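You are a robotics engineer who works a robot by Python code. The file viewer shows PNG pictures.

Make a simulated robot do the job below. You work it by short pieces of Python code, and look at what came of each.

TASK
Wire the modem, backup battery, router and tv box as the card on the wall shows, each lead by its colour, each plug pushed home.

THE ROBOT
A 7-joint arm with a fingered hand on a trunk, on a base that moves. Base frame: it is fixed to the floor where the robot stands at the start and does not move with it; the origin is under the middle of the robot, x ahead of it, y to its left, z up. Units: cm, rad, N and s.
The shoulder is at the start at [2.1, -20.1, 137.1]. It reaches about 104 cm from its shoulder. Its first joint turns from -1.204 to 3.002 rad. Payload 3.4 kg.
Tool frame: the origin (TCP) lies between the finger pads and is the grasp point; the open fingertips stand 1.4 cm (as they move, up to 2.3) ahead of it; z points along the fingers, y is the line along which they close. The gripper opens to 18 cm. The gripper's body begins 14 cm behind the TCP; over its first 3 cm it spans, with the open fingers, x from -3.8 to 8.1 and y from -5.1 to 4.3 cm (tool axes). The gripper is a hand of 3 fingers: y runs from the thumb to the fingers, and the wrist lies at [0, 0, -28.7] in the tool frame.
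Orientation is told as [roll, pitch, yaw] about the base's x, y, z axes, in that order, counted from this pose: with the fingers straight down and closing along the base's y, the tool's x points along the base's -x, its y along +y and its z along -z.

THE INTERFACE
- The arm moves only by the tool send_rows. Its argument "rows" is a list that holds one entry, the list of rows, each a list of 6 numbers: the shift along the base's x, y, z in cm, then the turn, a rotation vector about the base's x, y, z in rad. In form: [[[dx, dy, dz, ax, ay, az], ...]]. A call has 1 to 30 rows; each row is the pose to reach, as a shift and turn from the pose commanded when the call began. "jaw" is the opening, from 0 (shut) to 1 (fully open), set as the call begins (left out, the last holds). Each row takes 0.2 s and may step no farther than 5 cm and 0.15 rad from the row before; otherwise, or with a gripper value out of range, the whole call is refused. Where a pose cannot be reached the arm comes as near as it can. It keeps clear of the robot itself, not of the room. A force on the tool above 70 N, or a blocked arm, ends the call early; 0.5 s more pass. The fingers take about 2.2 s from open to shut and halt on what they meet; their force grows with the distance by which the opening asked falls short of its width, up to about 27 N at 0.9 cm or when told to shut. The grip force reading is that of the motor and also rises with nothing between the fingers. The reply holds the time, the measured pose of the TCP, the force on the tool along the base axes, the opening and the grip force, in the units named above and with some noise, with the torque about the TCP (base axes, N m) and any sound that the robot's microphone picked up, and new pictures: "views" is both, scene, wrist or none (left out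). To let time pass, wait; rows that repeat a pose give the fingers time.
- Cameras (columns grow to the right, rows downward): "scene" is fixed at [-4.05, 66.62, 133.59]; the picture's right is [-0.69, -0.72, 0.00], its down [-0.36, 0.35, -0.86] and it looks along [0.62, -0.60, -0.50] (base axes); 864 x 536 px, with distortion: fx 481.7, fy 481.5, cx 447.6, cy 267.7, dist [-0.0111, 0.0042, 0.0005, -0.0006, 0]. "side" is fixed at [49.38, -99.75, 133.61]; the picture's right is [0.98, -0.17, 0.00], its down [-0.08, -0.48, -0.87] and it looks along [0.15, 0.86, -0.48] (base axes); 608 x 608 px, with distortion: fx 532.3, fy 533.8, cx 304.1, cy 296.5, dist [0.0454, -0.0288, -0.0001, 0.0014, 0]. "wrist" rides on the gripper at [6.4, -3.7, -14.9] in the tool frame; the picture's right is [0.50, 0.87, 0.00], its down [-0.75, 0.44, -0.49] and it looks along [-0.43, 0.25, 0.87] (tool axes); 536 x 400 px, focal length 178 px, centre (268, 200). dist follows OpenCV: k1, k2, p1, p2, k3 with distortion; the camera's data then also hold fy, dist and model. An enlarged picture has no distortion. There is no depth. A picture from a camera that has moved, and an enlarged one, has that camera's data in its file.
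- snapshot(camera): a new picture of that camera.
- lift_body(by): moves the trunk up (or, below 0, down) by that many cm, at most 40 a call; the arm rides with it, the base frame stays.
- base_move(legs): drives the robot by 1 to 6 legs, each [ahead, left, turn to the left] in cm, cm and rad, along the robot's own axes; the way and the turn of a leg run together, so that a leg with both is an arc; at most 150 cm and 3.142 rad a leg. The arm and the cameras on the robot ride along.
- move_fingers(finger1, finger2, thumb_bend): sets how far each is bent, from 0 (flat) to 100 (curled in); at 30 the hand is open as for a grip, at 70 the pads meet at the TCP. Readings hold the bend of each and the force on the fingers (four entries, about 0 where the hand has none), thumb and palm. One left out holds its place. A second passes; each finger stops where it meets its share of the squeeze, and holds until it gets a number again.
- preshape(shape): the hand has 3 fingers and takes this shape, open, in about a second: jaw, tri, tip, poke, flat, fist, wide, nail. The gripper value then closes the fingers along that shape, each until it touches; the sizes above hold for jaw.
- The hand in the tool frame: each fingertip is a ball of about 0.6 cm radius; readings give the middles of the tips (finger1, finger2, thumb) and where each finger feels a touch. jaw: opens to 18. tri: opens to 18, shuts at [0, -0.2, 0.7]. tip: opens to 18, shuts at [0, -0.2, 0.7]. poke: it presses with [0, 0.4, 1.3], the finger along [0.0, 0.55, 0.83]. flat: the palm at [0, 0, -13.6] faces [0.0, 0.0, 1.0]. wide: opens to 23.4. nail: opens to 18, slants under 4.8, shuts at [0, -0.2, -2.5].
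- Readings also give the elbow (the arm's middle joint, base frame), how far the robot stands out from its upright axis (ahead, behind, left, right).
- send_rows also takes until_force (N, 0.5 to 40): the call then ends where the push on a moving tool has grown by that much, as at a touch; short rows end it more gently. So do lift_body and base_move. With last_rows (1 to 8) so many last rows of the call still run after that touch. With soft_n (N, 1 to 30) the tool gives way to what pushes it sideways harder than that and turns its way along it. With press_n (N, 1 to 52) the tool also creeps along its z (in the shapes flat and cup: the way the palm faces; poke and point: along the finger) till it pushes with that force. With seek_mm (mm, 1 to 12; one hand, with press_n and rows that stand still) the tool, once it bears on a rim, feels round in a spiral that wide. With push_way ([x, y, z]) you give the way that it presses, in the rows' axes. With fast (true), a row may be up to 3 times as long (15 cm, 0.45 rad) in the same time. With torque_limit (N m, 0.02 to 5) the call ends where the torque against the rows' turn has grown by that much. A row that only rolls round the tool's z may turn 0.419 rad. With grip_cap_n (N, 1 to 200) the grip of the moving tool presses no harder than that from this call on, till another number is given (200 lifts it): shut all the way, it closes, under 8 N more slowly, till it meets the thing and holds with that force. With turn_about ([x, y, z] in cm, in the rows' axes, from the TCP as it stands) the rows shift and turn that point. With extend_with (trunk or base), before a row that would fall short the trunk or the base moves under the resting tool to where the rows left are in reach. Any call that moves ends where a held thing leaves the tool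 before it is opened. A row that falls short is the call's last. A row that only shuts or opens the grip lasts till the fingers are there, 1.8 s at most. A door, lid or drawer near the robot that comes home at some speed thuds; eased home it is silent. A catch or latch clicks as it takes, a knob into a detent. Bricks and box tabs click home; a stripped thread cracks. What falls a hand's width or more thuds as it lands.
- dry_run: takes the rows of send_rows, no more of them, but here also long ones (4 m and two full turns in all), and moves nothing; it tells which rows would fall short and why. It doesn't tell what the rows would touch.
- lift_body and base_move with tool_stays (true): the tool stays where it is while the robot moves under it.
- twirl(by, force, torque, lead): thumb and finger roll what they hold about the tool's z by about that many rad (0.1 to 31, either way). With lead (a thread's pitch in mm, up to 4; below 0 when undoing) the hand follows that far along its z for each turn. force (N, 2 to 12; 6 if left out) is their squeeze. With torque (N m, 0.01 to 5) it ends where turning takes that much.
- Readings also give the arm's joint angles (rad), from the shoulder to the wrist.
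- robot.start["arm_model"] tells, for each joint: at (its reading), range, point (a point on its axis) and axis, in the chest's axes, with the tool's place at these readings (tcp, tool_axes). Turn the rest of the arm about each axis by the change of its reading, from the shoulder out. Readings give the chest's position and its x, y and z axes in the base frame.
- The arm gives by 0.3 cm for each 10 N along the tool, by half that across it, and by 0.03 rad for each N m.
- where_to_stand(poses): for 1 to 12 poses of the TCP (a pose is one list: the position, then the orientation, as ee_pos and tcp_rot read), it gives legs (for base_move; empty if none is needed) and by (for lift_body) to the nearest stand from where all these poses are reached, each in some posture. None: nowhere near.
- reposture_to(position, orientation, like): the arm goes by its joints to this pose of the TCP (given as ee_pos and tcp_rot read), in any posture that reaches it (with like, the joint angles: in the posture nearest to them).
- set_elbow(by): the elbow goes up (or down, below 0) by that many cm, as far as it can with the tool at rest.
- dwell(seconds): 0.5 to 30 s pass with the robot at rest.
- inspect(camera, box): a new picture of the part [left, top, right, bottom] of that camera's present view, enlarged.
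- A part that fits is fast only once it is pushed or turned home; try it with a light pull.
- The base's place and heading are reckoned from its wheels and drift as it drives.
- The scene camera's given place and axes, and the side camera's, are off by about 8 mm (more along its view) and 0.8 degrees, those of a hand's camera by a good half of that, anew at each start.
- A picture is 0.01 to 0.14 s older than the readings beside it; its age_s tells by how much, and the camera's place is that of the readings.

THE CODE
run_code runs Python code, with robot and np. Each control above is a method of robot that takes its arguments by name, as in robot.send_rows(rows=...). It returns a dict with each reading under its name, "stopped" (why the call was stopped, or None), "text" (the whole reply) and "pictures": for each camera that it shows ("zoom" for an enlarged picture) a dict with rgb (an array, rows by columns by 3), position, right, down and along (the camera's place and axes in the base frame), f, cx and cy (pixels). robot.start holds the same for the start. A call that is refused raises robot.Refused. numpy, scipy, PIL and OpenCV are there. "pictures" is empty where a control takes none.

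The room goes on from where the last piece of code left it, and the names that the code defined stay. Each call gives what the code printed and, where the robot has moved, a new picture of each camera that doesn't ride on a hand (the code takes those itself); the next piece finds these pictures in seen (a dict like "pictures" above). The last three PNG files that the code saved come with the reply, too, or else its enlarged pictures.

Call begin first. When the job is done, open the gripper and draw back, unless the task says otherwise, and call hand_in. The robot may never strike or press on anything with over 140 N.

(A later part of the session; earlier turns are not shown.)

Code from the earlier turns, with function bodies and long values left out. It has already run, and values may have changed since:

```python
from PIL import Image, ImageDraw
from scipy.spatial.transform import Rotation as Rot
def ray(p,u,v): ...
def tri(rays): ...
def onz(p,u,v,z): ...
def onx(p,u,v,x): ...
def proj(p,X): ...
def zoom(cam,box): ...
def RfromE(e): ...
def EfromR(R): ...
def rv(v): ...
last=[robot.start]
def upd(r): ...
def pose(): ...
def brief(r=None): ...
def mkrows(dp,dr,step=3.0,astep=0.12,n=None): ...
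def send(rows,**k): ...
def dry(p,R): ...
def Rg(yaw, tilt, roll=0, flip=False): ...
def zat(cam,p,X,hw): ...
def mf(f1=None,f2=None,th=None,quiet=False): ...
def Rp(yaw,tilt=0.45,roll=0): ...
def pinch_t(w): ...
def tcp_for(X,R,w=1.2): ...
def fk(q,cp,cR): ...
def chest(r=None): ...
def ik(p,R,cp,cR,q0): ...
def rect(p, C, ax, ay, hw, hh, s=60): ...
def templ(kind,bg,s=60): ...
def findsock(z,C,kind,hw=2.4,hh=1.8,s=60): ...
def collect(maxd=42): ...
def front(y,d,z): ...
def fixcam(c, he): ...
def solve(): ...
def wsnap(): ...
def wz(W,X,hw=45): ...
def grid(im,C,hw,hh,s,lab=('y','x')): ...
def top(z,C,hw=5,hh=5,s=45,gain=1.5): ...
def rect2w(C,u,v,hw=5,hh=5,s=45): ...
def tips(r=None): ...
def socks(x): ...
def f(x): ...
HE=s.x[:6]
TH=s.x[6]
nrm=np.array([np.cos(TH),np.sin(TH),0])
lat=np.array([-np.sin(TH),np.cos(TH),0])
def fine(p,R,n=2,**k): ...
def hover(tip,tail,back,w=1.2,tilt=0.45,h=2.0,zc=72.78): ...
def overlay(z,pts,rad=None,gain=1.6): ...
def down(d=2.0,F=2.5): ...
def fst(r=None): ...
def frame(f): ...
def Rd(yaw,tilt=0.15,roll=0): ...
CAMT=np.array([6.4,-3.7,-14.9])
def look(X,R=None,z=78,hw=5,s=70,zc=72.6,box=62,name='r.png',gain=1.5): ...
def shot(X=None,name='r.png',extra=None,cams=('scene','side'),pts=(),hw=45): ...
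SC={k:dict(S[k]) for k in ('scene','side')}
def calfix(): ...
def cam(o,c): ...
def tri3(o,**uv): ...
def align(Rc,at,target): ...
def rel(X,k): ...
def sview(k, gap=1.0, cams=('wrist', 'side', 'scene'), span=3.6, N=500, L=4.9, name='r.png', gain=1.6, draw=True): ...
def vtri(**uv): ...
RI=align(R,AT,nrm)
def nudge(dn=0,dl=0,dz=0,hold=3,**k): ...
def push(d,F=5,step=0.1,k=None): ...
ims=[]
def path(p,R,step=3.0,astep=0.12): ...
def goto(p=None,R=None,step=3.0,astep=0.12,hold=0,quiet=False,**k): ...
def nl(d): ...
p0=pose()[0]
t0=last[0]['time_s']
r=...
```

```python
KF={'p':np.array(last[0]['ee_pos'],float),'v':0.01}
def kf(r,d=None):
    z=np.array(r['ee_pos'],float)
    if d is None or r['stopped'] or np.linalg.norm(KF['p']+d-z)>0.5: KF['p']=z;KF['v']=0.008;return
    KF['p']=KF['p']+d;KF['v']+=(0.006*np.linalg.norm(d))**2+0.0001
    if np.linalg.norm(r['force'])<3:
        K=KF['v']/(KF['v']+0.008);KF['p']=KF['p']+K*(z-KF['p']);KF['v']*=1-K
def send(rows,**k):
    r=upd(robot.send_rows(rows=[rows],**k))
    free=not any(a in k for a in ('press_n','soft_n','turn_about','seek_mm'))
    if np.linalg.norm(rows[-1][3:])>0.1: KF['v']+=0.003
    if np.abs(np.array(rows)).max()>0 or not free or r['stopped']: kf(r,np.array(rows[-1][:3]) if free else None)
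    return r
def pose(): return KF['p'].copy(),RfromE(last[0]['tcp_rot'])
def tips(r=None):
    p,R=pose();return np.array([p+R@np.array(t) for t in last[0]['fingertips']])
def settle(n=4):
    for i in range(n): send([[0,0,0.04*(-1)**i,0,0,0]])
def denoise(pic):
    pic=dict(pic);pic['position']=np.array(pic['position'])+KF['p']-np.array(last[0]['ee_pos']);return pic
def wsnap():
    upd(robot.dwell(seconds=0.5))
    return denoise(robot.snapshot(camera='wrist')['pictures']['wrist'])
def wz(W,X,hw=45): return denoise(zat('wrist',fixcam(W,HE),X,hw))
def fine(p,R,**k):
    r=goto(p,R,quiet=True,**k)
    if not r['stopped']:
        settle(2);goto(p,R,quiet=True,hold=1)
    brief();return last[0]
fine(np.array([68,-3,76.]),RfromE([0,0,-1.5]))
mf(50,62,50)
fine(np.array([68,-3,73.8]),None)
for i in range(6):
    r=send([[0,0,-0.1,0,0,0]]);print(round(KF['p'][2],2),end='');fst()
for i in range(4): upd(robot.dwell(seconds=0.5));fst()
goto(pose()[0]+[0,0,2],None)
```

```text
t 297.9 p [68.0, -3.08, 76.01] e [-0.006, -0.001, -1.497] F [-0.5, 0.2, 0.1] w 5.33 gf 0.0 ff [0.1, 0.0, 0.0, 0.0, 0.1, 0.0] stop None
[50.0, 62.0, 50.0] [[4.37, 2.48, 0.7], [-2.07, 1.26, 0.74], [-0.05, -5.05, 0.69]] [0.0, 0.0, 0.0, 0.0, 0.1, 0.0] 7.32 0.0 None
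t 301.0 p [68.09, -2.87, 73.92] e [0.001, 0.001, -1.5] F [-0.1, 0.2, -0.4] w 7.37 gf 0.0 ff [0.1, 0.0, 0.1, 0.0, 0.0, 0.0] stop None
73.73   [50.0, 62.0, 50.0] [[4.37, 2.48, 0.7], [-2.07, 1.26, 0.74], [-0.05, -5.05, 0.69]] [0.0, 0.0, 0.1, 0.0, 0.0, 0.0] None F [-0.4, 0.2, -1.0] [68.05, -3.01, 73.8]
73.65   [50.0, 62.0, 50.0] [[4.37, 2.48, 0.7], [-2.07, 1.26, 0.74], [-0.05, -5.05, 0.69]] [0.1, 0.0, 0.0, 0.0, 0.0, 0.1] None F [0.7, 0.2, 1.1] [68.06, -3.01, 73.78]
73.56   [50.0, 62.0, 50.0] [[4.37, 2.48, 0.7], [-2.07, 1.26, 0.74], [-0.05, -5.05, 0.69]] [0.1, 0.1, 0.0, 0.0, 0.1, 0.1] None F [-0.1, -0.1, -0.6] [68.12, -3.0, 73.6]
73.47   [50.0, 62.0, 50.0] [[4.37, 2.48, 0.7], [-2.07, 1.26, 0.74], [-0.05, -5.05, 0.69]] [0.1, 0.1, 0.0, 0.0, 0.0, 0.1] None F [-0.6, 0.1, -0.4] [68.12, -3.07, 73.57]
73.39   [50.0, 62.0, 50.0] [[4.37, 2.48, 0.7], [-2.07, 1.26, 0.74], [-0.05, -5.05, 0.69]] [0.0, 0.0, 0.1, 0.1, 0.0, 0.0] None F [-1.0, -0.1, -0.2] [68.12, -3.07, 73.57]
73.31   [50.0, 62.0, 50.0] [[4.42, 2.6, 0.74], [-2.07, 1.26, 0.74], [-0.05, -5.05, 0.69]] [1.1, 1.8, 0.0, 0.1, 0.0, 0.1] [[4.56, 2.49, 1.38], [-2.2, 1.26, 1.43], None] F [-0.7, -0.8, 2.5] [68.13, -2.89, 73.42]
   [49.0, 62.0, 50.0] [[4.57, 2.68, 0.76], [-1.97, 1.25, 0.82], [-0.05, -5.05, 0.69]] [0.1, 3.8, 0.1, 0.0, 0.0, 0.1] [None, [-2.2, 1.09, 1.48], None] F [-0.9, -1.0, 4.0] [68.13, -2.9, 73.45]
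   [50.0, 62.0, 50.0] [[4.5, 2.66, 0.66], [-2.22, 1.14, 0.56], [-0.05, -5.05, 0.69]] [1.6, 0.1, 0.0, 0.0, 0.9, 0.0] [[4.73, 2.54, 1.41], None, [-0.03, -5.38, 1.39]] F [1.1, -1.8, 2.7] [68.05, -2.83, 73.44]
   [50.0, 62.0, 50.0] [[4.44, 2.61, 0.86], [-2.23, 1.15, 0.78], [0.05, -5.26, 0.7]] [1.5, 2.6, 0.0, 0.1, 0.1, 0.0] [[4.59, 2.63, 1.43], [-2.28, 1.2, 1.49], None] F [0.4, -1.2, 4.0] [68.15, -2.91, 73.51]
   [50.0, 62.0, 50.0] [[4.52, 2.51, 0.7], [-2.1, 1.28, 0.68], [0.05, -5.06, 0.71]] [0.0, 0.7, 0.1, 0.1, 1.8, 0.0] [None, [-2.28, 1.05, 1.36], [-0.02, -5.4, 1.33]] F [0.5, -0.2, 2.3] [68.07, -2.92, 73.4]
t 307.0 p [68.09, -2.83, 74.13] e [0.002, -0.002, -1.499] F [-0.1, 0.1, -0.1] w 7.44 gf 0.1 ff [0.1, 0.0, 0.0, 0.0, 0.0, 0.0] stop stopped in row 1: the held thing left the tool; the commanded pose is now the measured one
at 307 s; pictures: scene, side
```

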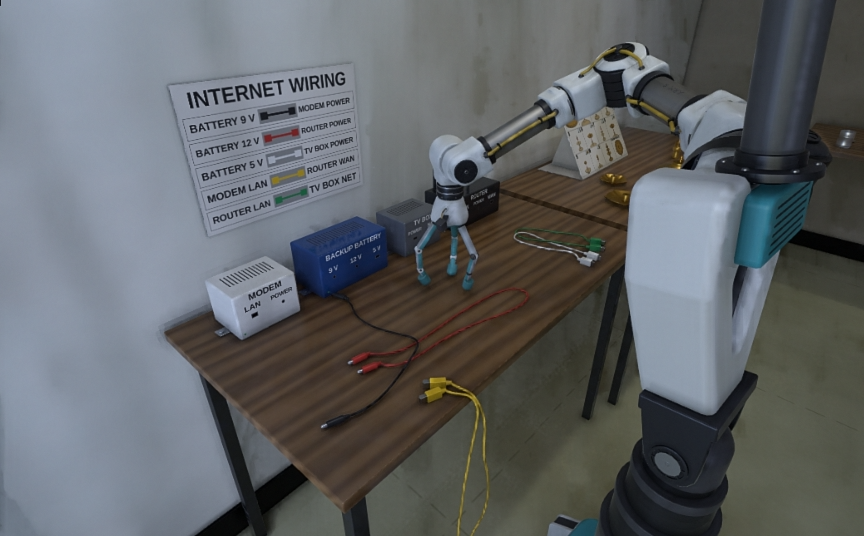

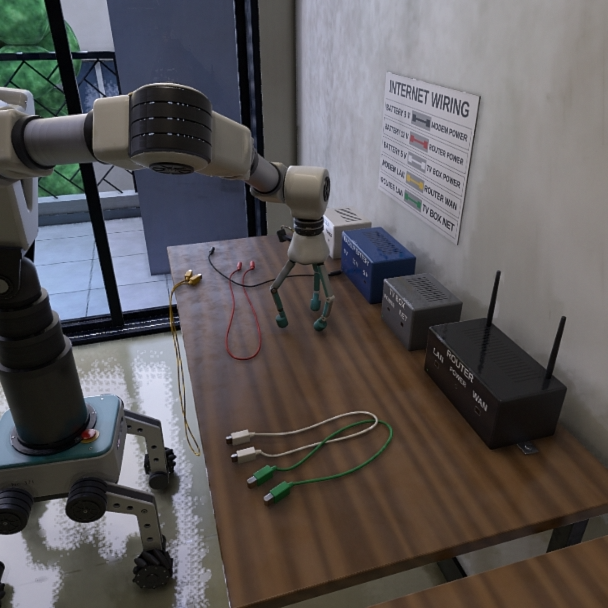

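```python
KF['z']=np.array(last[0]['ee_pos'],float)
def kf(r,d=None):
    z=np.array(r['ee_pos'],float);new=np.linalg.norm(z-KF['z'])>0.05;KF['z']=z
    if d is None or r['stopped'] or np.linalg.norm(KF['p']+d-z)>0.55: KF['p']=z;KF['v']=0.008;return
    KF['p']=KF['p']+d;KF['v']+=(0.006*np.linalg.norm(d))**2+0.00005
    if new and np.linalg.norm(r['force'])<3:
        K=KF['v']/(KF['v']+0.008);KF['p']=KF['p']+K*(z-KF['p']);KF['v']*=1-K
def settle(n=4):
    for i in range(n): send([[0,0,0.3*(-1)**i,0,0,0]])
def rise(d,step=1.0):
    zt=pose()[0][2]+d
    for i in range(4):
        r=send(mkrows([0,0,zt-pose()[0][2]],[0,0,0],step=step))
        if not r['stopped']: break
        print('  rise:',r['stopped'])
    return r
rise(8,2)
RBB=frame([0.866,0.5])
def Rb(yaw,tilt=0,roll=0): return rv([0,0,yaw])@rv([roll,0,0])@rv([0,-tilt,0])@RBB
mf(100,55,55,quiet=True);mf(100,None,None,quiet=True);mf(100,63.5,63.5)
goto([56,30,84],Rb(1.2))
def look(X,R=None,z=78,hw=5,s=70,zc=72.6,box=70,name='r.png',gain=1.5):
    if R is None: R=pose()[1]
    c=R@CAMT;p=np.array([X[0]-0.8*c[0],X[1]-0.8*c[1],z])
    goto(p,R,hold=1,quiet=True);settle(4)
    C=np.array([X[0],X[1],zc]);W=wsnap();zz=wz(W,C,box)
    im=top(zz,C,hw,hw,s,gain)
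    if name: Image.fromarray(im).save(name)
    brief();return zz,C,im
zz,C,im=look([50,40],Rb(1.2))
```

```text
[100.0, 63.0, 63.0] [[-3.88, -2.18, -6.93], [-1.92, 1.24, 0.78], [-0.01, -2.2, 0.66]] [0.1, 0.0, 0.0, 0.1, 0.0, 0.1] 7.09 0.0 None
t 315.0 p [56.22, 30.0, 84.12] e [-0.003, 0.003, -1.417] F [0.0, 0.0, 0.0] w 7.09 gf 0.0 ff [0.0, 0.0, 0.1, 0.0, 0.0, 0.0] stop None
t 319.8 p [53.63, 35.39, 78.01] e [0.003, -0.002, -1.418] F [-0.3, 0.5, 0.1] w 7.09 gf 0.1 ff [0.0, 0.1, 0.1, 0.1, 0.0, 0.0] stop None
at 320 s; pictures: scene, side, r.png
```

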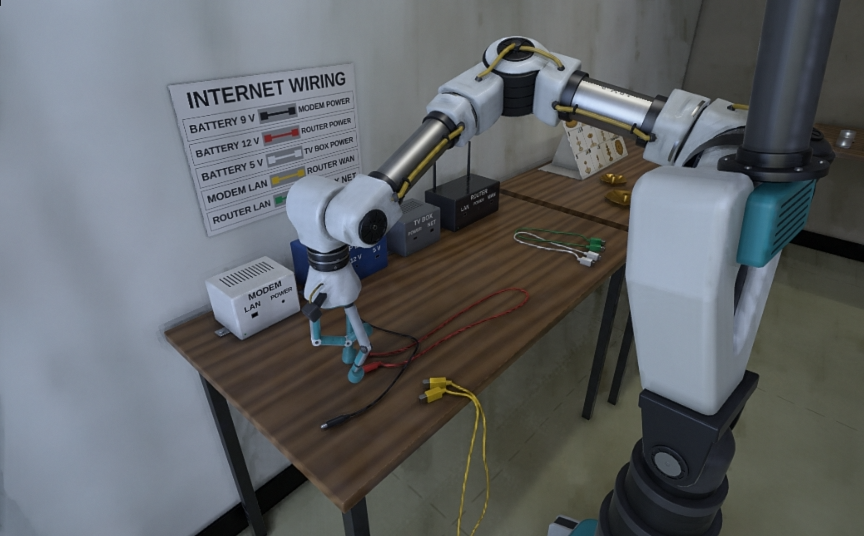

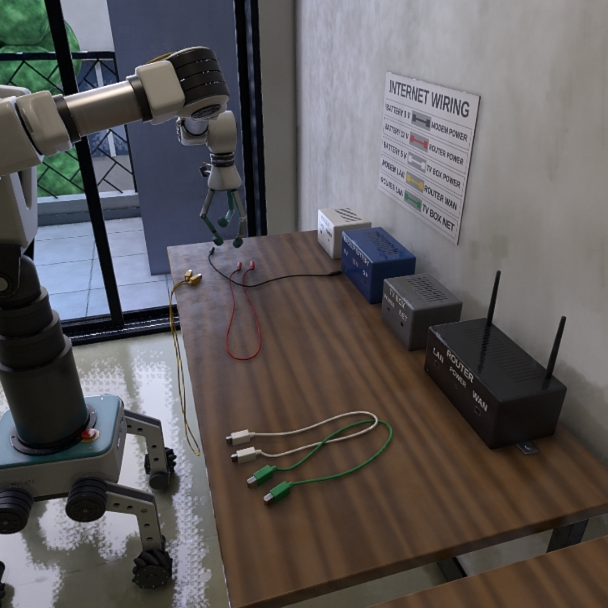

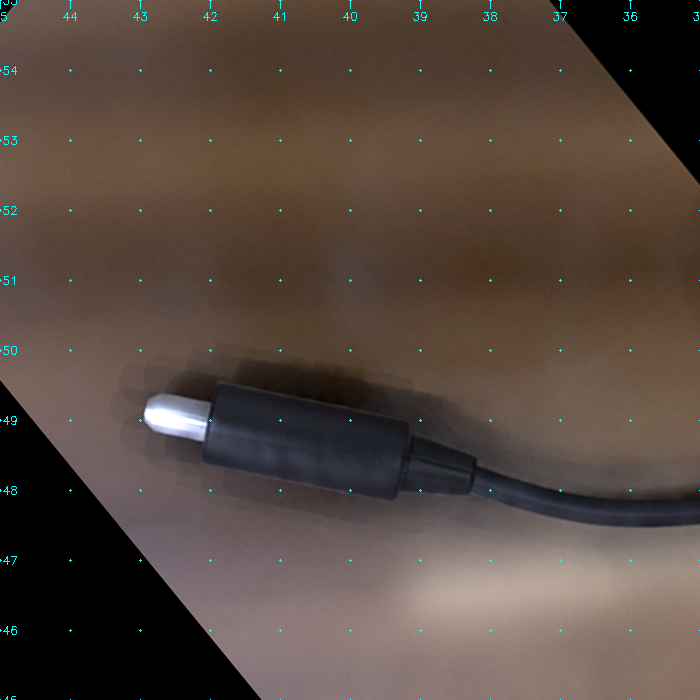

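```python
cB=np.array([-0.52,-0.30,0.7])
def moveto(p,R=None,**k):
    for i in range(4):
        r=goto(p,R,quiet=True,**k)
        if not(r['stopped'] and 'held thing' in r['stopped']): break
    brief();return r
def approach(tip,tail,back,zt=73.33,tilt=0,c=cB,Rf=None):
    tip=np.array([tip[0],tip[1],0.]);tail=np.array([tail[0],tail[1],0.])
    a=tip-tail;a/=np.linalg.norm(a);yaw=np.arctan2(a[1],a[0]);R=(Rf or Rb)(yaw,tilt)
    G=tip-back*a;p=G-R@c;p[2]=zt
    goto(p+[0,0,3],R,quiet=True);settle(2);goto(p+[0,0,0.5],R,quiet=True,step=0.8)
    moveto(p,R,step=0.25);G[2]=72.6;return G,R,p
G,R,p=approach((49.13,42.95),(48.22,38.22),2.6);fst()
mf(None,72,71,quiet=True);fst()
for i in range(2): upd(robot.dwell(seconds=0.5));fst()
o=shot(G)
```

```text
t 324.3 p [48.77, 40.97, 73.45] e [-0.004, 0.0, -1.241] F [0.8, 0.7, 2.0] w 7.09 gf 1.1 ff [0.0, 0.8, 0.0, 0.0, 1.0, 0.0] stop None
   [100.0, 63.0, 63.0] [[-3.88, -2.18, -6.93], [-1.9, 1.13, 0.68], [-0.01, -2.2, 0.66]] [0.0, 0.8, 0.0, 0.0, 1.0, 0.0] [None, [-1.83, 1.21, 1.35], [0.07, -2.4, 1.56]] F [0.8, 0.7, 2.0] [48.77, 40.97, 73.45]
   [100.0, 76.0, 68.0] [[-3.88, -2.18, -6.93], [0.82, -1.14, -0.33], [0.02, -1.38, 0.86]] [0.0, 11.7, 0.1, 0.1, 0.0, 0.1] [None, [0.91, -1.02, 0.33], None] F [-2.1, -1.2, 7.2] [48.7, 40.97, 73.56]
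   [100.0, 71.0, 68.0] [[-3.88, -2.18, -6.93], [-0.21, 0.31, 0.56], [0.05, -1.16, 0.81]] [0.0, 0.0, 0.0, 0.0, 4.8, 0.0] [None, None, [-0.03, -1.35, 1.44]] F [-1.3, -0.5, 4.8] [48.65, 40.86, 73.51]
   [100.0, 72.0, 68.0] [[-3.88, -2.18, -6.93], [-0.07, 0.16, 0.49], [0.05, -1.16, 0.81]] [0.0, 0.0, 0.0, 0.0, 4.7, 0.0] [None, None, [-0.01, -1.33, 1.52]] F [-0.7, -1.9, 5.3] [48.65, 40.86, 73.51]
at 327 s; pictures: scene, side, r.png
```

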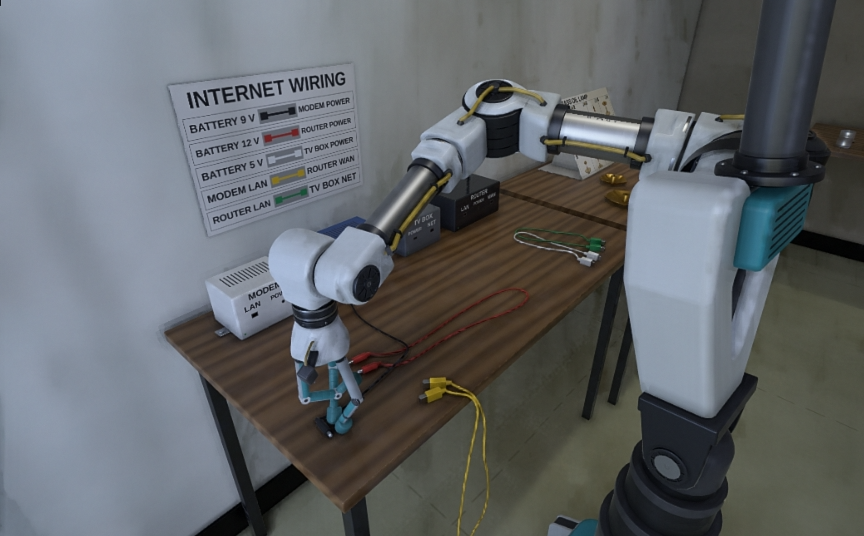

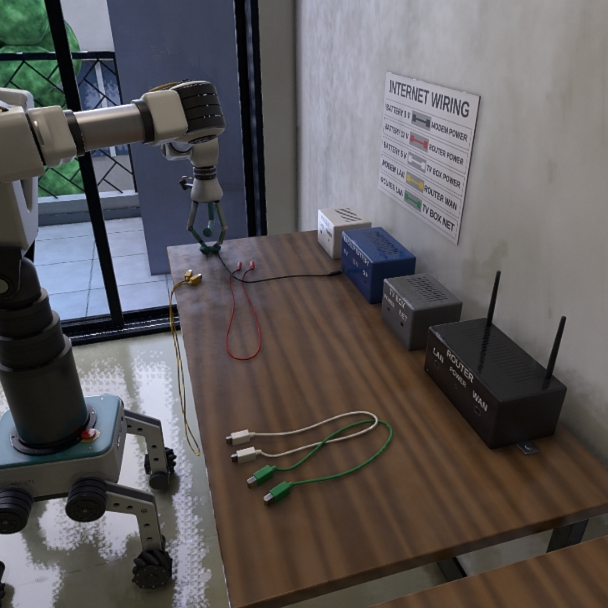

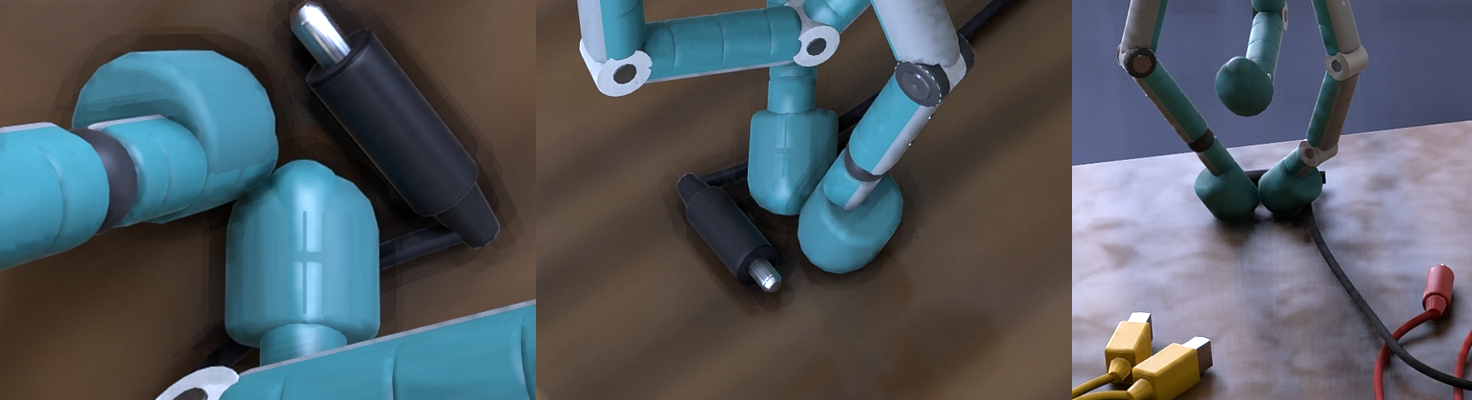

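```python
rise(0.3);mf(None,62,62,quiet=True);rise(4);fst()
send([[0]*6],grip_cap_n=6);fst()
zz,C,im=look([49,41],None)
```

```text
[100.0, 62.0, 62.0] [[-3.88, -2.18, -6.93], [-2.09, 1.12, 0.71], [0.0, -2.48, 0.7]] [0.0, 0.0, 0.0, 0.1, 0.1, 0.1] None F [0.1, 0.1, 0.4] [48.67, 40.92, 77.6]
   [100.0, 62.0, 62.0] [[-3.88, -2.18, -6.93], [-2.09, 1.12, 0.71], [0.0, -2.48, 0.7]] [0.1, 0.0, 0.0, 0.0, 0.0, 0.1] None F [0.0, 0.3, 0.4] [48.69, 40.91, 77.62]
t 334.7 p [53.37, 37.18, 78.08] e [-0.003, 0.001, -1.239] F [0.6, -0.8, -0.3] w 7.09 gf 0.0 ff [0.0, 0.0, 0.1, 0.0, 0.0, 0.1] stop None
at 335 s; pictures: scene, side, r.png
```

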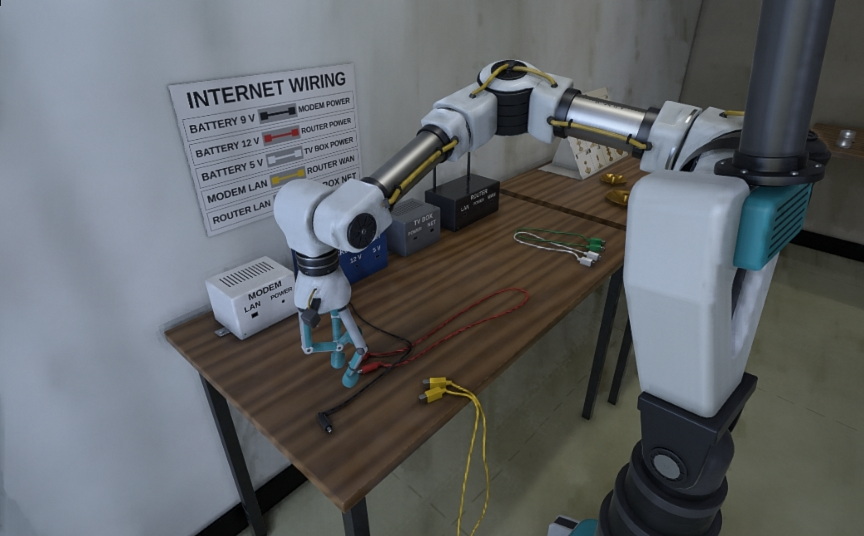

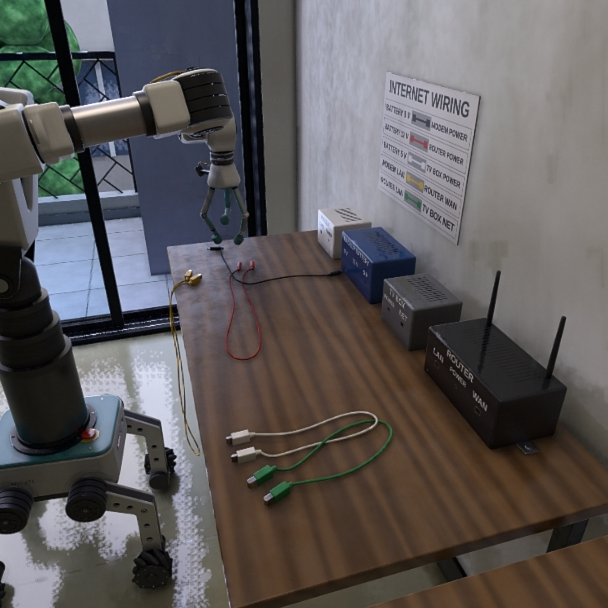

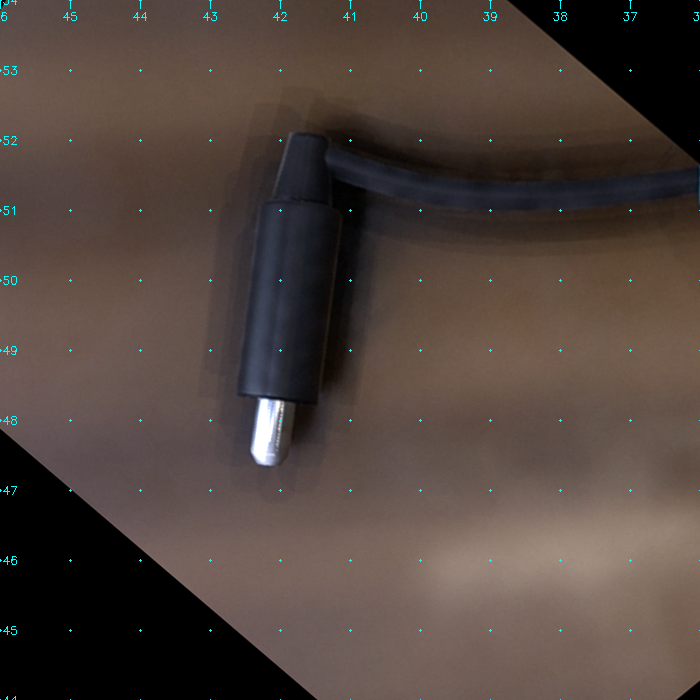

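```python
goto(pose()[0]+[0,0,4],None,quiet=True)
mf(55,50,50,quiet=True);mf(55,50,50,quiet=True)
r=upd(robot.preshape(shape='jaw'));send([[0]*6]*2,jaw=0.14)
RX=frame([1,0])
def Rx(yaw,tilt=0,roll=0): return rv([0,0,yaw])@rv([roll,0,0])@rv([0,-tilt,0])@RX
G,R,p=approach((47.35,42.18),(52.1,41.58),2.35,zt=73.45,c=np.array([0,-0.3,0.7]),Rf=Rx);fst()
r=send([[0]*6]*3,jaw=0.0,grip_cap_n=6);fst();print(r['gripper_width'],r['gripper_force'])
for i in range(2): upd(robot.dwell(seconds=0.5));fst()
rise(1.5,0.5);fst()
o=shot(G+[0,0,1.5])
```

```text
t 348.4 p [49.71, 42.21, 73.49] e [0.006, 0.002, -0.124] F [-0.3, -0.6, 0.2] w 2.55 gf 0.0 ff [0.2, 0.2, 0.1, 0.0, 0.1, 0.0] stop None
   [64.0, 65.0, 64.0] [[1.59, 0.98, 0.68], [-1.6, 0.93, 0.69], [-0.03, -1.94, 0.68]] [0.2, 0.2, 0.1, 0.0, 0.1, 0.0] None F [-0.3, -0.6, 0.2] [49.71, 42.21, 73.49]
   [69.0, 69.0, 67.0] [[0.65, 0.51, 0.5], [-0.8, 0.64, 0.61], [-0.02, -1.26, 0.69]] [3.0, 3.3, 0.1, 0.1, 6.0, 0.0] [[0.63, 0.23, 0.71], [-0.74, 0.21, 0.68], [-0.01, -0.89, 0.78]] F [1.5, 0.1, 0.6] [49.69, 42.22, 73.52]
1.36 6.5
   [69.0, 69.0, 66.0] [[0.65, 0.51, 0.5], [-0.59, 0.75, 0.61], [-0.02, -1.26, 0.69]] [3.1, 3.2, 0.0, 0.1, 6.0, 0.0] [[0.57, 0.23, 0.66], [-0.65, 0.19, 0.72], [-0.06, -0.92, 0.75]] F [0.1, -0.1, 1.7] [49.69, 42.22, 73.51]
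   [69.0, 69.0, 66.0] [[0.65, 0.51, 0.5], [-0.59, 0.75, 0.61], [-0.02, -1.26, 0.69]] [3.0, 3.2, 0.0, 0.1, 6.0, 0.1] [[0.67, 0.22, 0.72], [-0.65, 0.24, 0.72], [0.03, -0.85, 0.77]] F [-1.0, -0.3, 1.4] [49.69, 42.22, 73.51]
   [70.0, 69.0, 66.0] [[0.65, 0.51, 0.5], [-0.61, 0.65, 0.59], [-0.02, -1.26, 0.69]] [2.9, 3.2, 0.1, 0.1, 6.0, 0.0] [[0.67, 0.2, 0.7], [-0.6, 0.21, 0.75], [0.03, -0.87, 0.77]] F [0.4, -0.3, 0.6] [49.57, 42.16, 74.9]
at 352 s; pictures: scene, side, r.png
```

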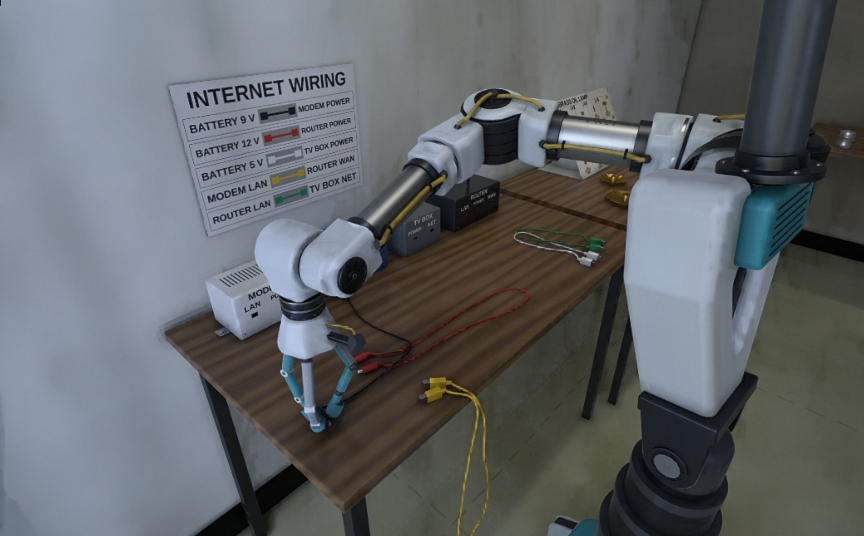

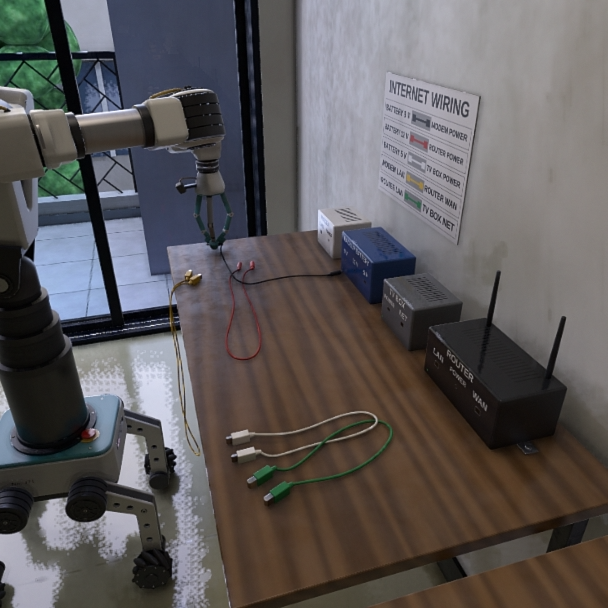

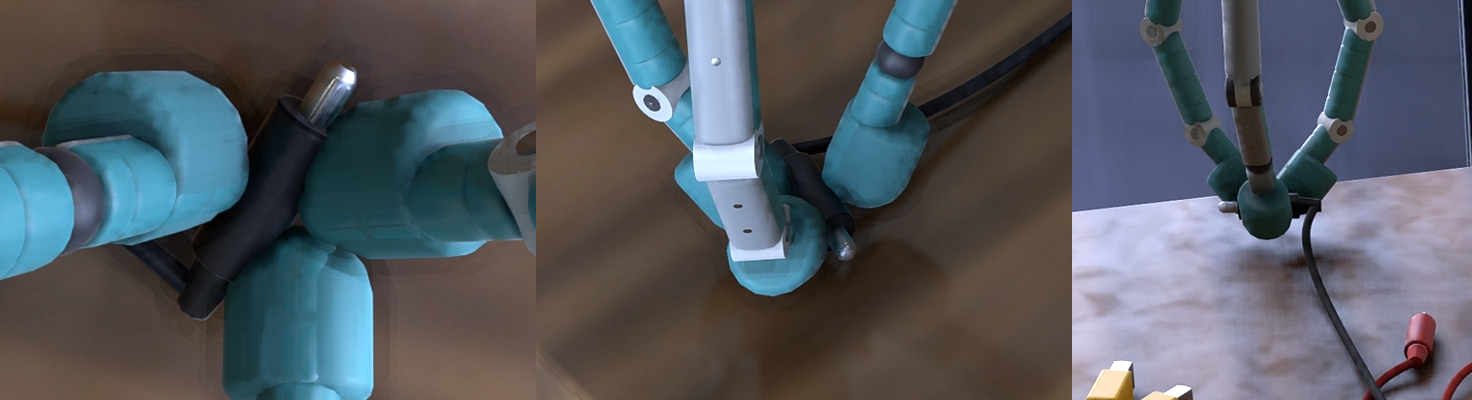

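```python
rise(6,1.5)
R=Rx(TH)
goto([60,38,81],Rx(1.6),step=1.5,astep=0.1);fst()
goto([69,34,80],R,step=1.5,astep=0.1);fst();print(last[0]['joint angles'])
settle(2);moveto([69,34,73.5],R,step=0.7);fst()
r=send([[0]*6]*3,jaw=0.14);rise(5);
zz,C,im=look([69,34],None)
```

```text
t 357.1 p [60.14, 37.88, 81.04] e [-0.003, -0.005, -1.541] F [0.6, -0.4, -0.6] w 1.38 gf 5.7 ff [3.1, 3.1, 0.0, 0.0, 5.8, 0.0] stop None
   [70.0, 70.0, 66.0] [[0.65, 0.51, 0.5], [-0.61, 0.65, 0.59], [-0.02, -1.26, 0.69]] [3.1, 3.1, 0.0, 0.0, 5.8, 0.0] [[0.52, 0.22, 0.79], [-0.58, 0.2, 0.69], [0.01, -0.88, 0.83]] F [0.6, -0.4, -0.6] [60.14, 37.88, 81.04]
t 360.5 p [69.0, 34.09, 80.06] e [0.008, 0.0, -3.035] F [0.7, 1.2, 0.9] w 1.38 gf 5.8 ff [3.1, 3.2, 0.1, 0.0, 5.8, 0.1] stop None
   [70.0, 70.0, 66.0] [[0.65, 0.51, 0.5], [-0.61, 0.65, 0.59], [-0.02, -1.26, 0.69]] [3.1, 3.2, 0.1, 0.0, 5.8, 0.1] [[0.54, 0.11, 0.74], [-0.45, 0.26, 0.67], [0.03, -0.91, 0.81]] F [0.7, 1.2, 0.9] [69.0, 34.09, 80.06]
[1.899, -0.262, -1.983, 1.07, 1.96, -1.274, 2.695]
t 364.2 p [69.0, 34.03, 73.43] e [-0.006, 0.001, -3.032] F [-0.3, -1.0, 2.4] w 1.39 gf 6.0 ff [3.6, 3.7, 0.1, 0.1, 6.1, 0.0] stop None
   [70.0, 70.0, 66.0] [[0.65, 0.51, 0.5], [-0.67, 0.59, 0.49], [-0.02, -1.26, 0.69]] [3.6, 3.7, 0.1, 0.1, 6.1, 0.0] [[0.48, 0.36, 0.67], [-0.47, 0.37, 0.77], [0.01, -0.94, 0.83]] F [-0.3, -1.0, 2.4] [69.0, 34.03, 73.43]
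t 371.1 p [64.13, 30.54, 78.06] e [-0.005, 0.0, -3.033] F [0.3, -0.3, 0.1] w 2.39 gf 0.1 ff [0.1, 0.1, 0.0, 0.1, 0.0, 0.1] stop None
at 371 s; pictures: scene, side, r.png
```

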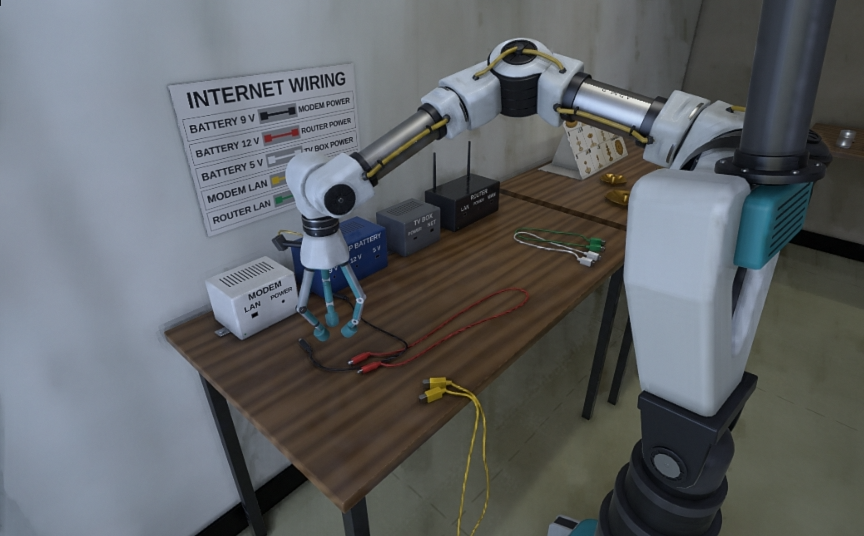

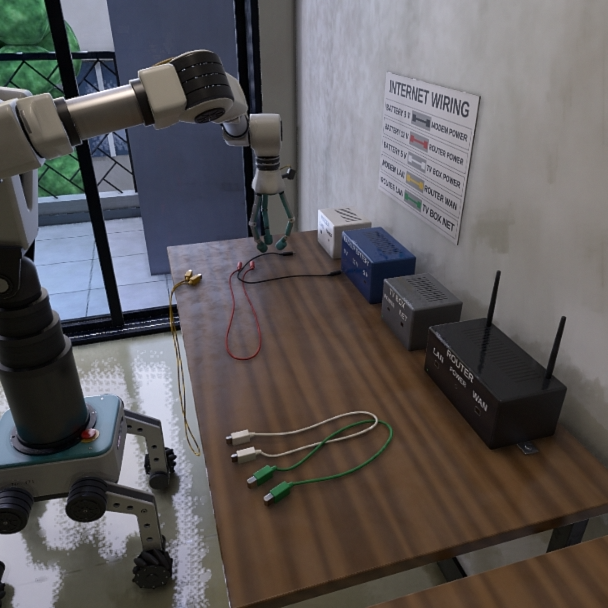

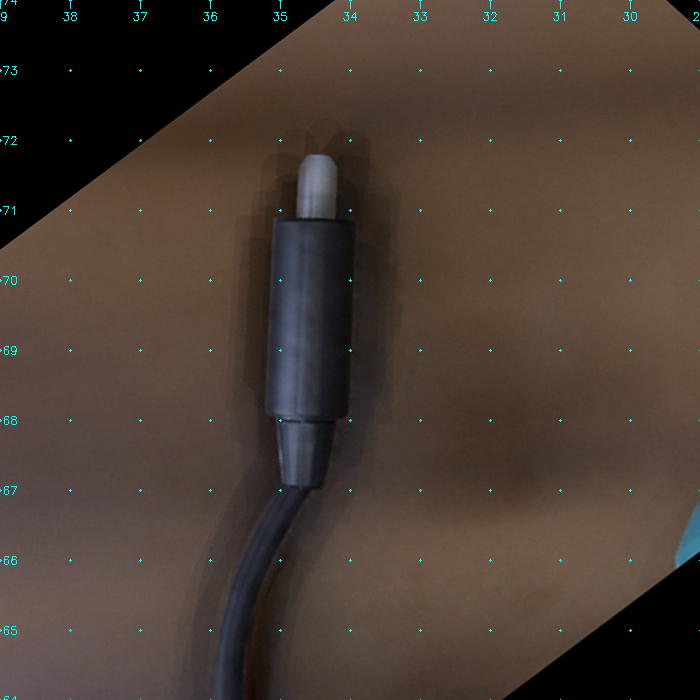

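```python
rise(3);mf(100,55,55,quiet=True);mf(100,None,None,quiet=True);mf(100,63.5,65,quiet=True);fst()
RBB=frame([0.88,0.47]);cB=np.array([-0.6,-0.1,0.7])
G,R,p=approach((71.8,34.48),(67.03,34.7),2.6,zt=73.47,c=cB);fst()
mf(None,71,70,quiet=True);fst()
for i in range(3): upd(robot.dwell(seconds=0.5));fst()
o=shot(G)
```

```text
[88.0, 63.0, 64.0] [[-3.48, -1.98, -2.91], [-1.93, 1.16, 0.8], [0.03, -1.96, 0.72]] [0.0, 0.1, 0.1, 0.1, 0.1, 0.0] None F [-0.5, 0.7, 0.9] [64.24, 30.51, 81.08]
t 382.1 p [69.82, 34.65, 73.57] e [0.001, -0.001, -2.695] F [0.1, -0.2, 0.7] w 6.57 gf 0.5 ff [0.1, 0.8, 0.0, 0.0, 0.0, 0.1] stop None
   [98.0, 63.0, 65.0] [[-3.93, -2.2, -6.26], [-1.93, 1.16, 0.8], [-0.06, -1.77, 0.7]] [0.1, 0.8, 0.0, 0.0, 0.0, 0.1] [None, [-1.85, 1.18, 1.57], None] F [0.1, -0.2, 0.7] [69.82, 34.65, 73.57]
   [100.0, 66.0, 70.0] [[-3.79, -2.23, -6.9], [-1.2, 0.77, 0.76], [0.0, -0.93, 0.87]] [0.1, 3.2, 0.0, 0.1, 4.9, 0.0] [None, [-0.95, 0.38, 0.81], [-0.18, -0.58, 1.01]] F [0.0, 0.1, 2.2] [69.8, 34.66, 73.57]
   [100.0, 66.0, 70.0] [[-3.79, -2.23, -6.9], [-1.16, 0.83, 0.77], [-0.04, -0.78, 0.83]] [0.0, 3.4, 0.0, 0.1, 5.5, 0.0] [None, [-1.03, 0.53, 0.86], [-0.17, -0.55, 1.08]] F [-0.5, 0.0, 1.4] [69.84, 34.59, 73.58]
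   [100.0, 66.0, 70.0] [[-3.79, -2.23, -6.9], [-1.16, 0.83, 0.77], [-0.04, -0.78, 0.83]] [0.0, 3.3, 0.0, 0.0, 5.7, 0.1] [None, [-1.04, 0.58, 0.84], [-0.2, -0.57, 1.08]] F [-1.3, 0.8, 2.0] [69.84, 34.59, 73.57]
   [100.0, 66.0, 70.0] [[-3.79, -2.23, -6.9], [-1.16, 0.83, 0.77], [-0.04, -0.78, 0.83]] [0.0, 3.3, 0.1, 0.0, 5.8, 0.0] [None, [-0.98, 0.47, 0.89], [-0.23, -0.59, 1.07]] F [0.1, 0.9, 3.2] [69.84, 34.58, 73.57]
at 386 s; pictures: scene, side, r.png
```

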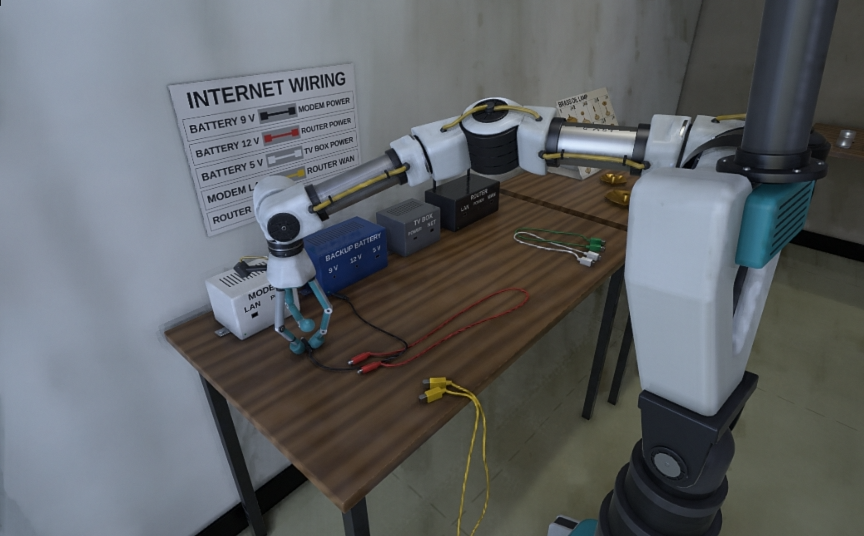

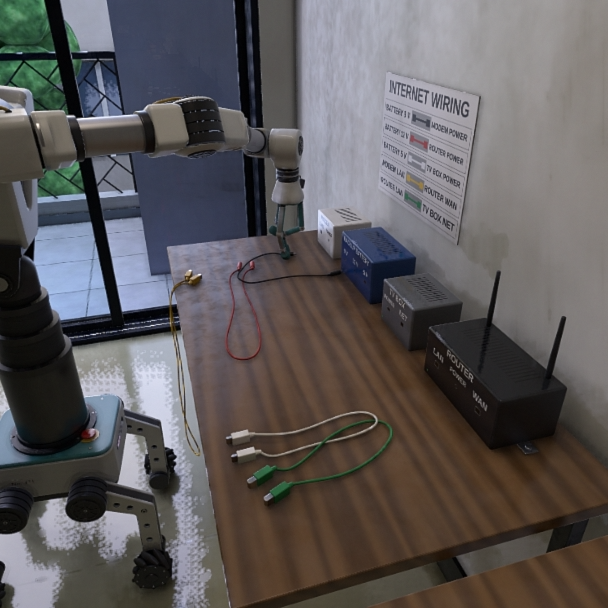

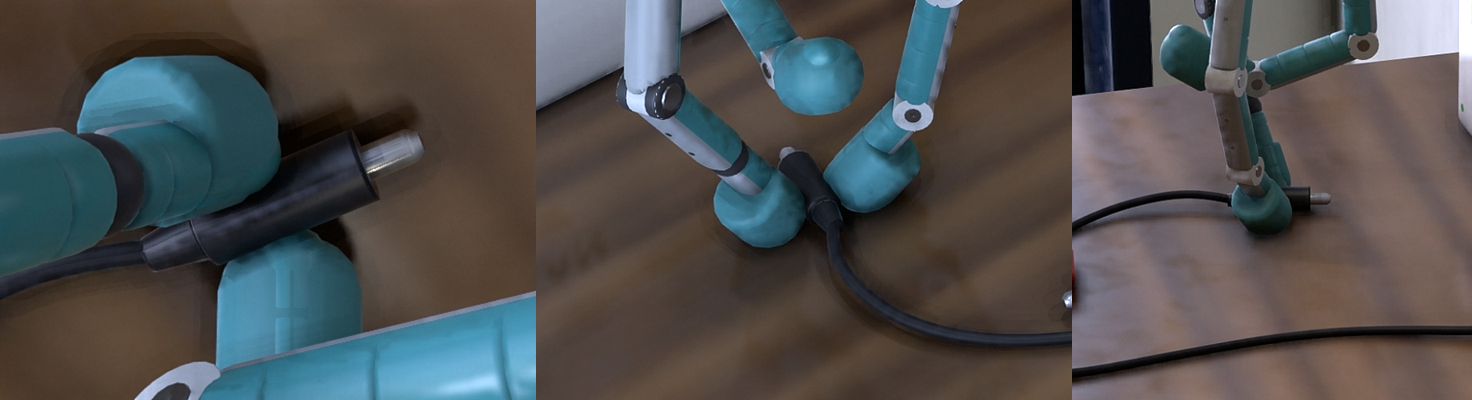

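```python
rise(1.0,0.25);fst()
upd(robot.dwell(seconds=1));fst()
o=shot(G+[0,0,1],name=None);ims=[overlay(o['wrist'],[])]
for cap in [9,12]:
    send([[0]*6]*3,grip_cap_n=cap);print(cap,end='');fst()
    upd(robot.dwell(seconds=1));fst()
    o=shot(G+[0,0,1],name=None);ims.append(overlay(o['wrist'],[]))
Image.fromarray(np.hstack(ims)).save('r.png')
```

```text
[100.0, 66.0, 70.0] [[-3.79, -2.23, -6.9], [-1.19, 0.95, 0.77], [-0.04, -0.78, 0.83]] [0.1, 3.4, 0.0, 0.1, 3.6, 0.1] [None, [-0.89, 0.49, 0.88], [-0.34, -0.4, 0.94]] F [0.5, 0.5, 0.1] [69.77, 34.7, 74.44]
   [100.0, 66.0, 70.0] [[-3.79, -2.23, -6.9], [-1.19, 0.95, 0.77], [-0.04, -0.78, 0.83]] [0.0, 3.4, 0.0, 0.1, 3.6, 0.1] [None, [-0.97, 0.55, 0.94], [-0.22, -0.44, 0.95]] F [-0.1, -0.2, 0.6] [69.78, 34.71, 74.46]
9   [100.0, 66.0, 70.0] [[-3.79, -2.23, -6.9], [-1.34, 0.82, 0.8], [0.07, -0.72, 0.75]] [0.0, 3.7, 0.0, 0.0, 3.9, 0.0] [None, [-1.03, 0.55, 0.87], [-0.3, -0.37, 0.77]] F [-0.7, -0.5, 0.6] [69.78, 34.71, 74.45]
   [100.0, 66.0, 70.0] [[-3.79, -2.23, -6.9], [-1.34, 0.82, 0.8], [-0.11, -0.72, 0.78]] [0.1, 3.9, 0.1, 0.0, 3.9, 0.0] [None, [-0.97, 0.58, 0.84], [-0.25, -0.31, 0.86]] F [-0.1, -0.3, 0.7] [69.78, 34.71, 74.45]
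12   [100.0, 66.0, 69.0] [[-3.79, -2.23, -6.9], [-1.34, 0.82, 0.8], [-0.03, -0.72, 0.62]] [0.0, 4.0, 0.0, 0.1, 3.9, 0.0] [None, [-0.98, 0.59, 0.85], [-0.28, -0.33, 0.67]] F [0.1, 0.1, 0.0] [69.78, 34.71, 74.45]
   [100.0, 66.0, 69.0] [[-3.79, -2.23, -6.9], [-1.34, 0.82, 0.8], [0.03, -0.57, 0.62]] [0.0, 4.0, 0.1, 0.0, 3.9, 0.0] [None, [-1.0, 0.65, 0.82], [-0.22, -0.28, 0.69]] F [0.4, 1.2, -0.6] [69.78, 34.71, 74.45]
at 393 s; pictures: scene, side, r.png
```

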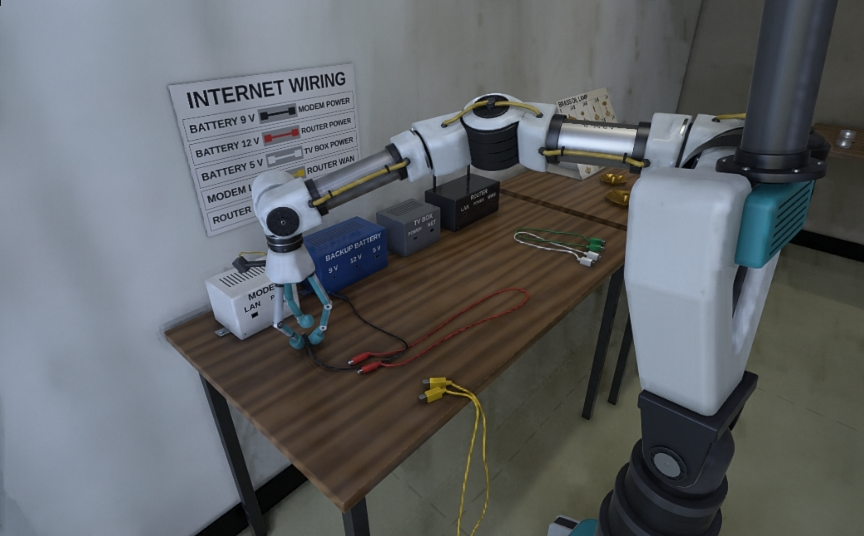

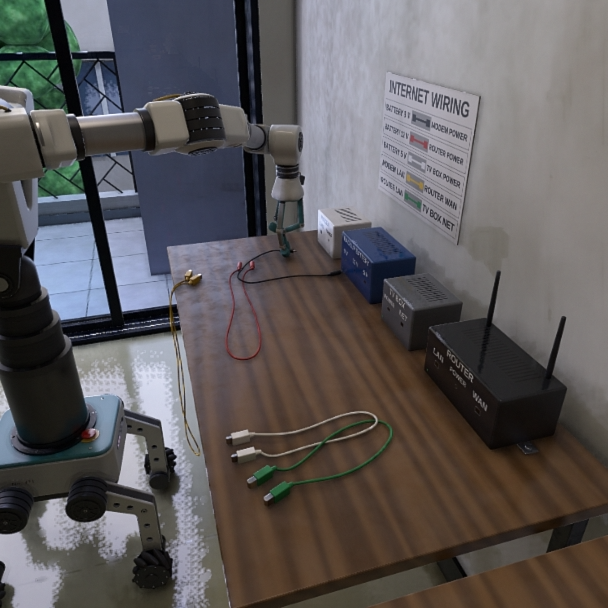

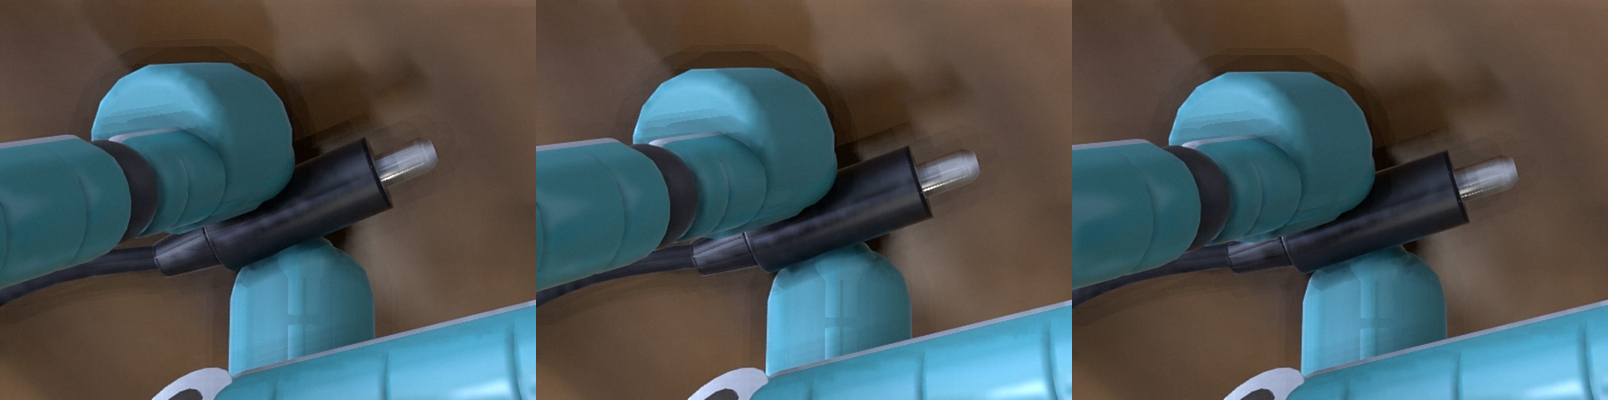

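```python
ims=[]
for b in [72,73]:
    mf(None,b,None,quiet=True);fst()
    for i in range(2): upd(robot.dwell(seconds=1));fst()
    o=shot(G+[0,0,1],name=None);ims.append(overlay(o['wrist'],[]))
ims.append(o['side']['rgb'][104:504,104:504])
Image.fromarray(np.hstack(ims)).save('r.png')
```

```text
[100.0, 66.0, 70.0] [[-3.79, -2.23, -6.9], [-1.15, 1.02, 0.79], [0.02, -0.59, 0.75]] [0.0, 5.9, 0.1, 0.1, 5.8, 0.0] [None, [-0.89, 0.62, 0.96], [-0.23, -0.29, 0.91]] F [-1.0, -1.1, -1.1] [69.78, 34.71, 74.45]
   [100.0, 66.0, 70.0] [[-3.79, -2.23, -6.9], [-1.15, 1.02, 0.79], [0.02, -0.59, 0.75]] [0.0, 5.9, 0.1, 0.0, 5.8, 0.1] [None, [-0.83, 0.65, 0.78], [-0.1, -0.26, 0.87]] F [-0.4, 0.5, -0.3] [69.78, 34.71, 74.45]
   [100.0, 66.0, 70.0] [[-3.79, -2.23, -6.9], [-1.15, 1.02, 0.79], [0.02, -0.59, 0.75]] [0.0, 6.0, 0.1, 0.0, 5.9, 0.1] [None, [-0.88, 0.62, 0.82], [-0.23, -0.25, 0.84]] F [0.0, 0.5, -0.1] [69.78, 34.71, 74.45]
   [100.0, 68.0, 69.0] [[-3.79, -2.23, -6.9], [-0.87, 0.75, 0.76], [-0.02, -0.95, 0.83]] [0.1, 5.5, 0.1, 0.0, 5.5, 0.1] [None, [-0.77, 0.47, 0.75], [-0.17, -0.56, 0.96]] F [0.2, 0.9, 0.7] [69.78, 34.71, 74.45]
   [100.0, 68.0, 69.0] [[-3.79, -2.23, -6.9], [-0.87, 0.75, 0.76], [-0.02, -0.95, 0.83]] [0.0, 5.4, 0.0, 0.1, 5.5, 0.0] [None, [-0.69, 0.42, 0.68], [-0.27, -0.58, 0.88]] F [-0.9, 1.0, -0.2] [69.78, 34.71, 74.45]
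   [100.0, 68.0, 69.0] [[-3.79, -2.23, -6.9], [-0.87, 0.75, 0.76], [-0.02, -0.95, 0.83]] [0.1, 5.6, 0.1, 0.1, 5.5, 0.0] [None, [-0.72, 0.41, 0.77], [-0.2, -0.59, 0.93]] F [-0.3, 0.1, -0.5] [69.78, 34.71, 74.45]
at 400 s; pictures: scene, side, r.png
```

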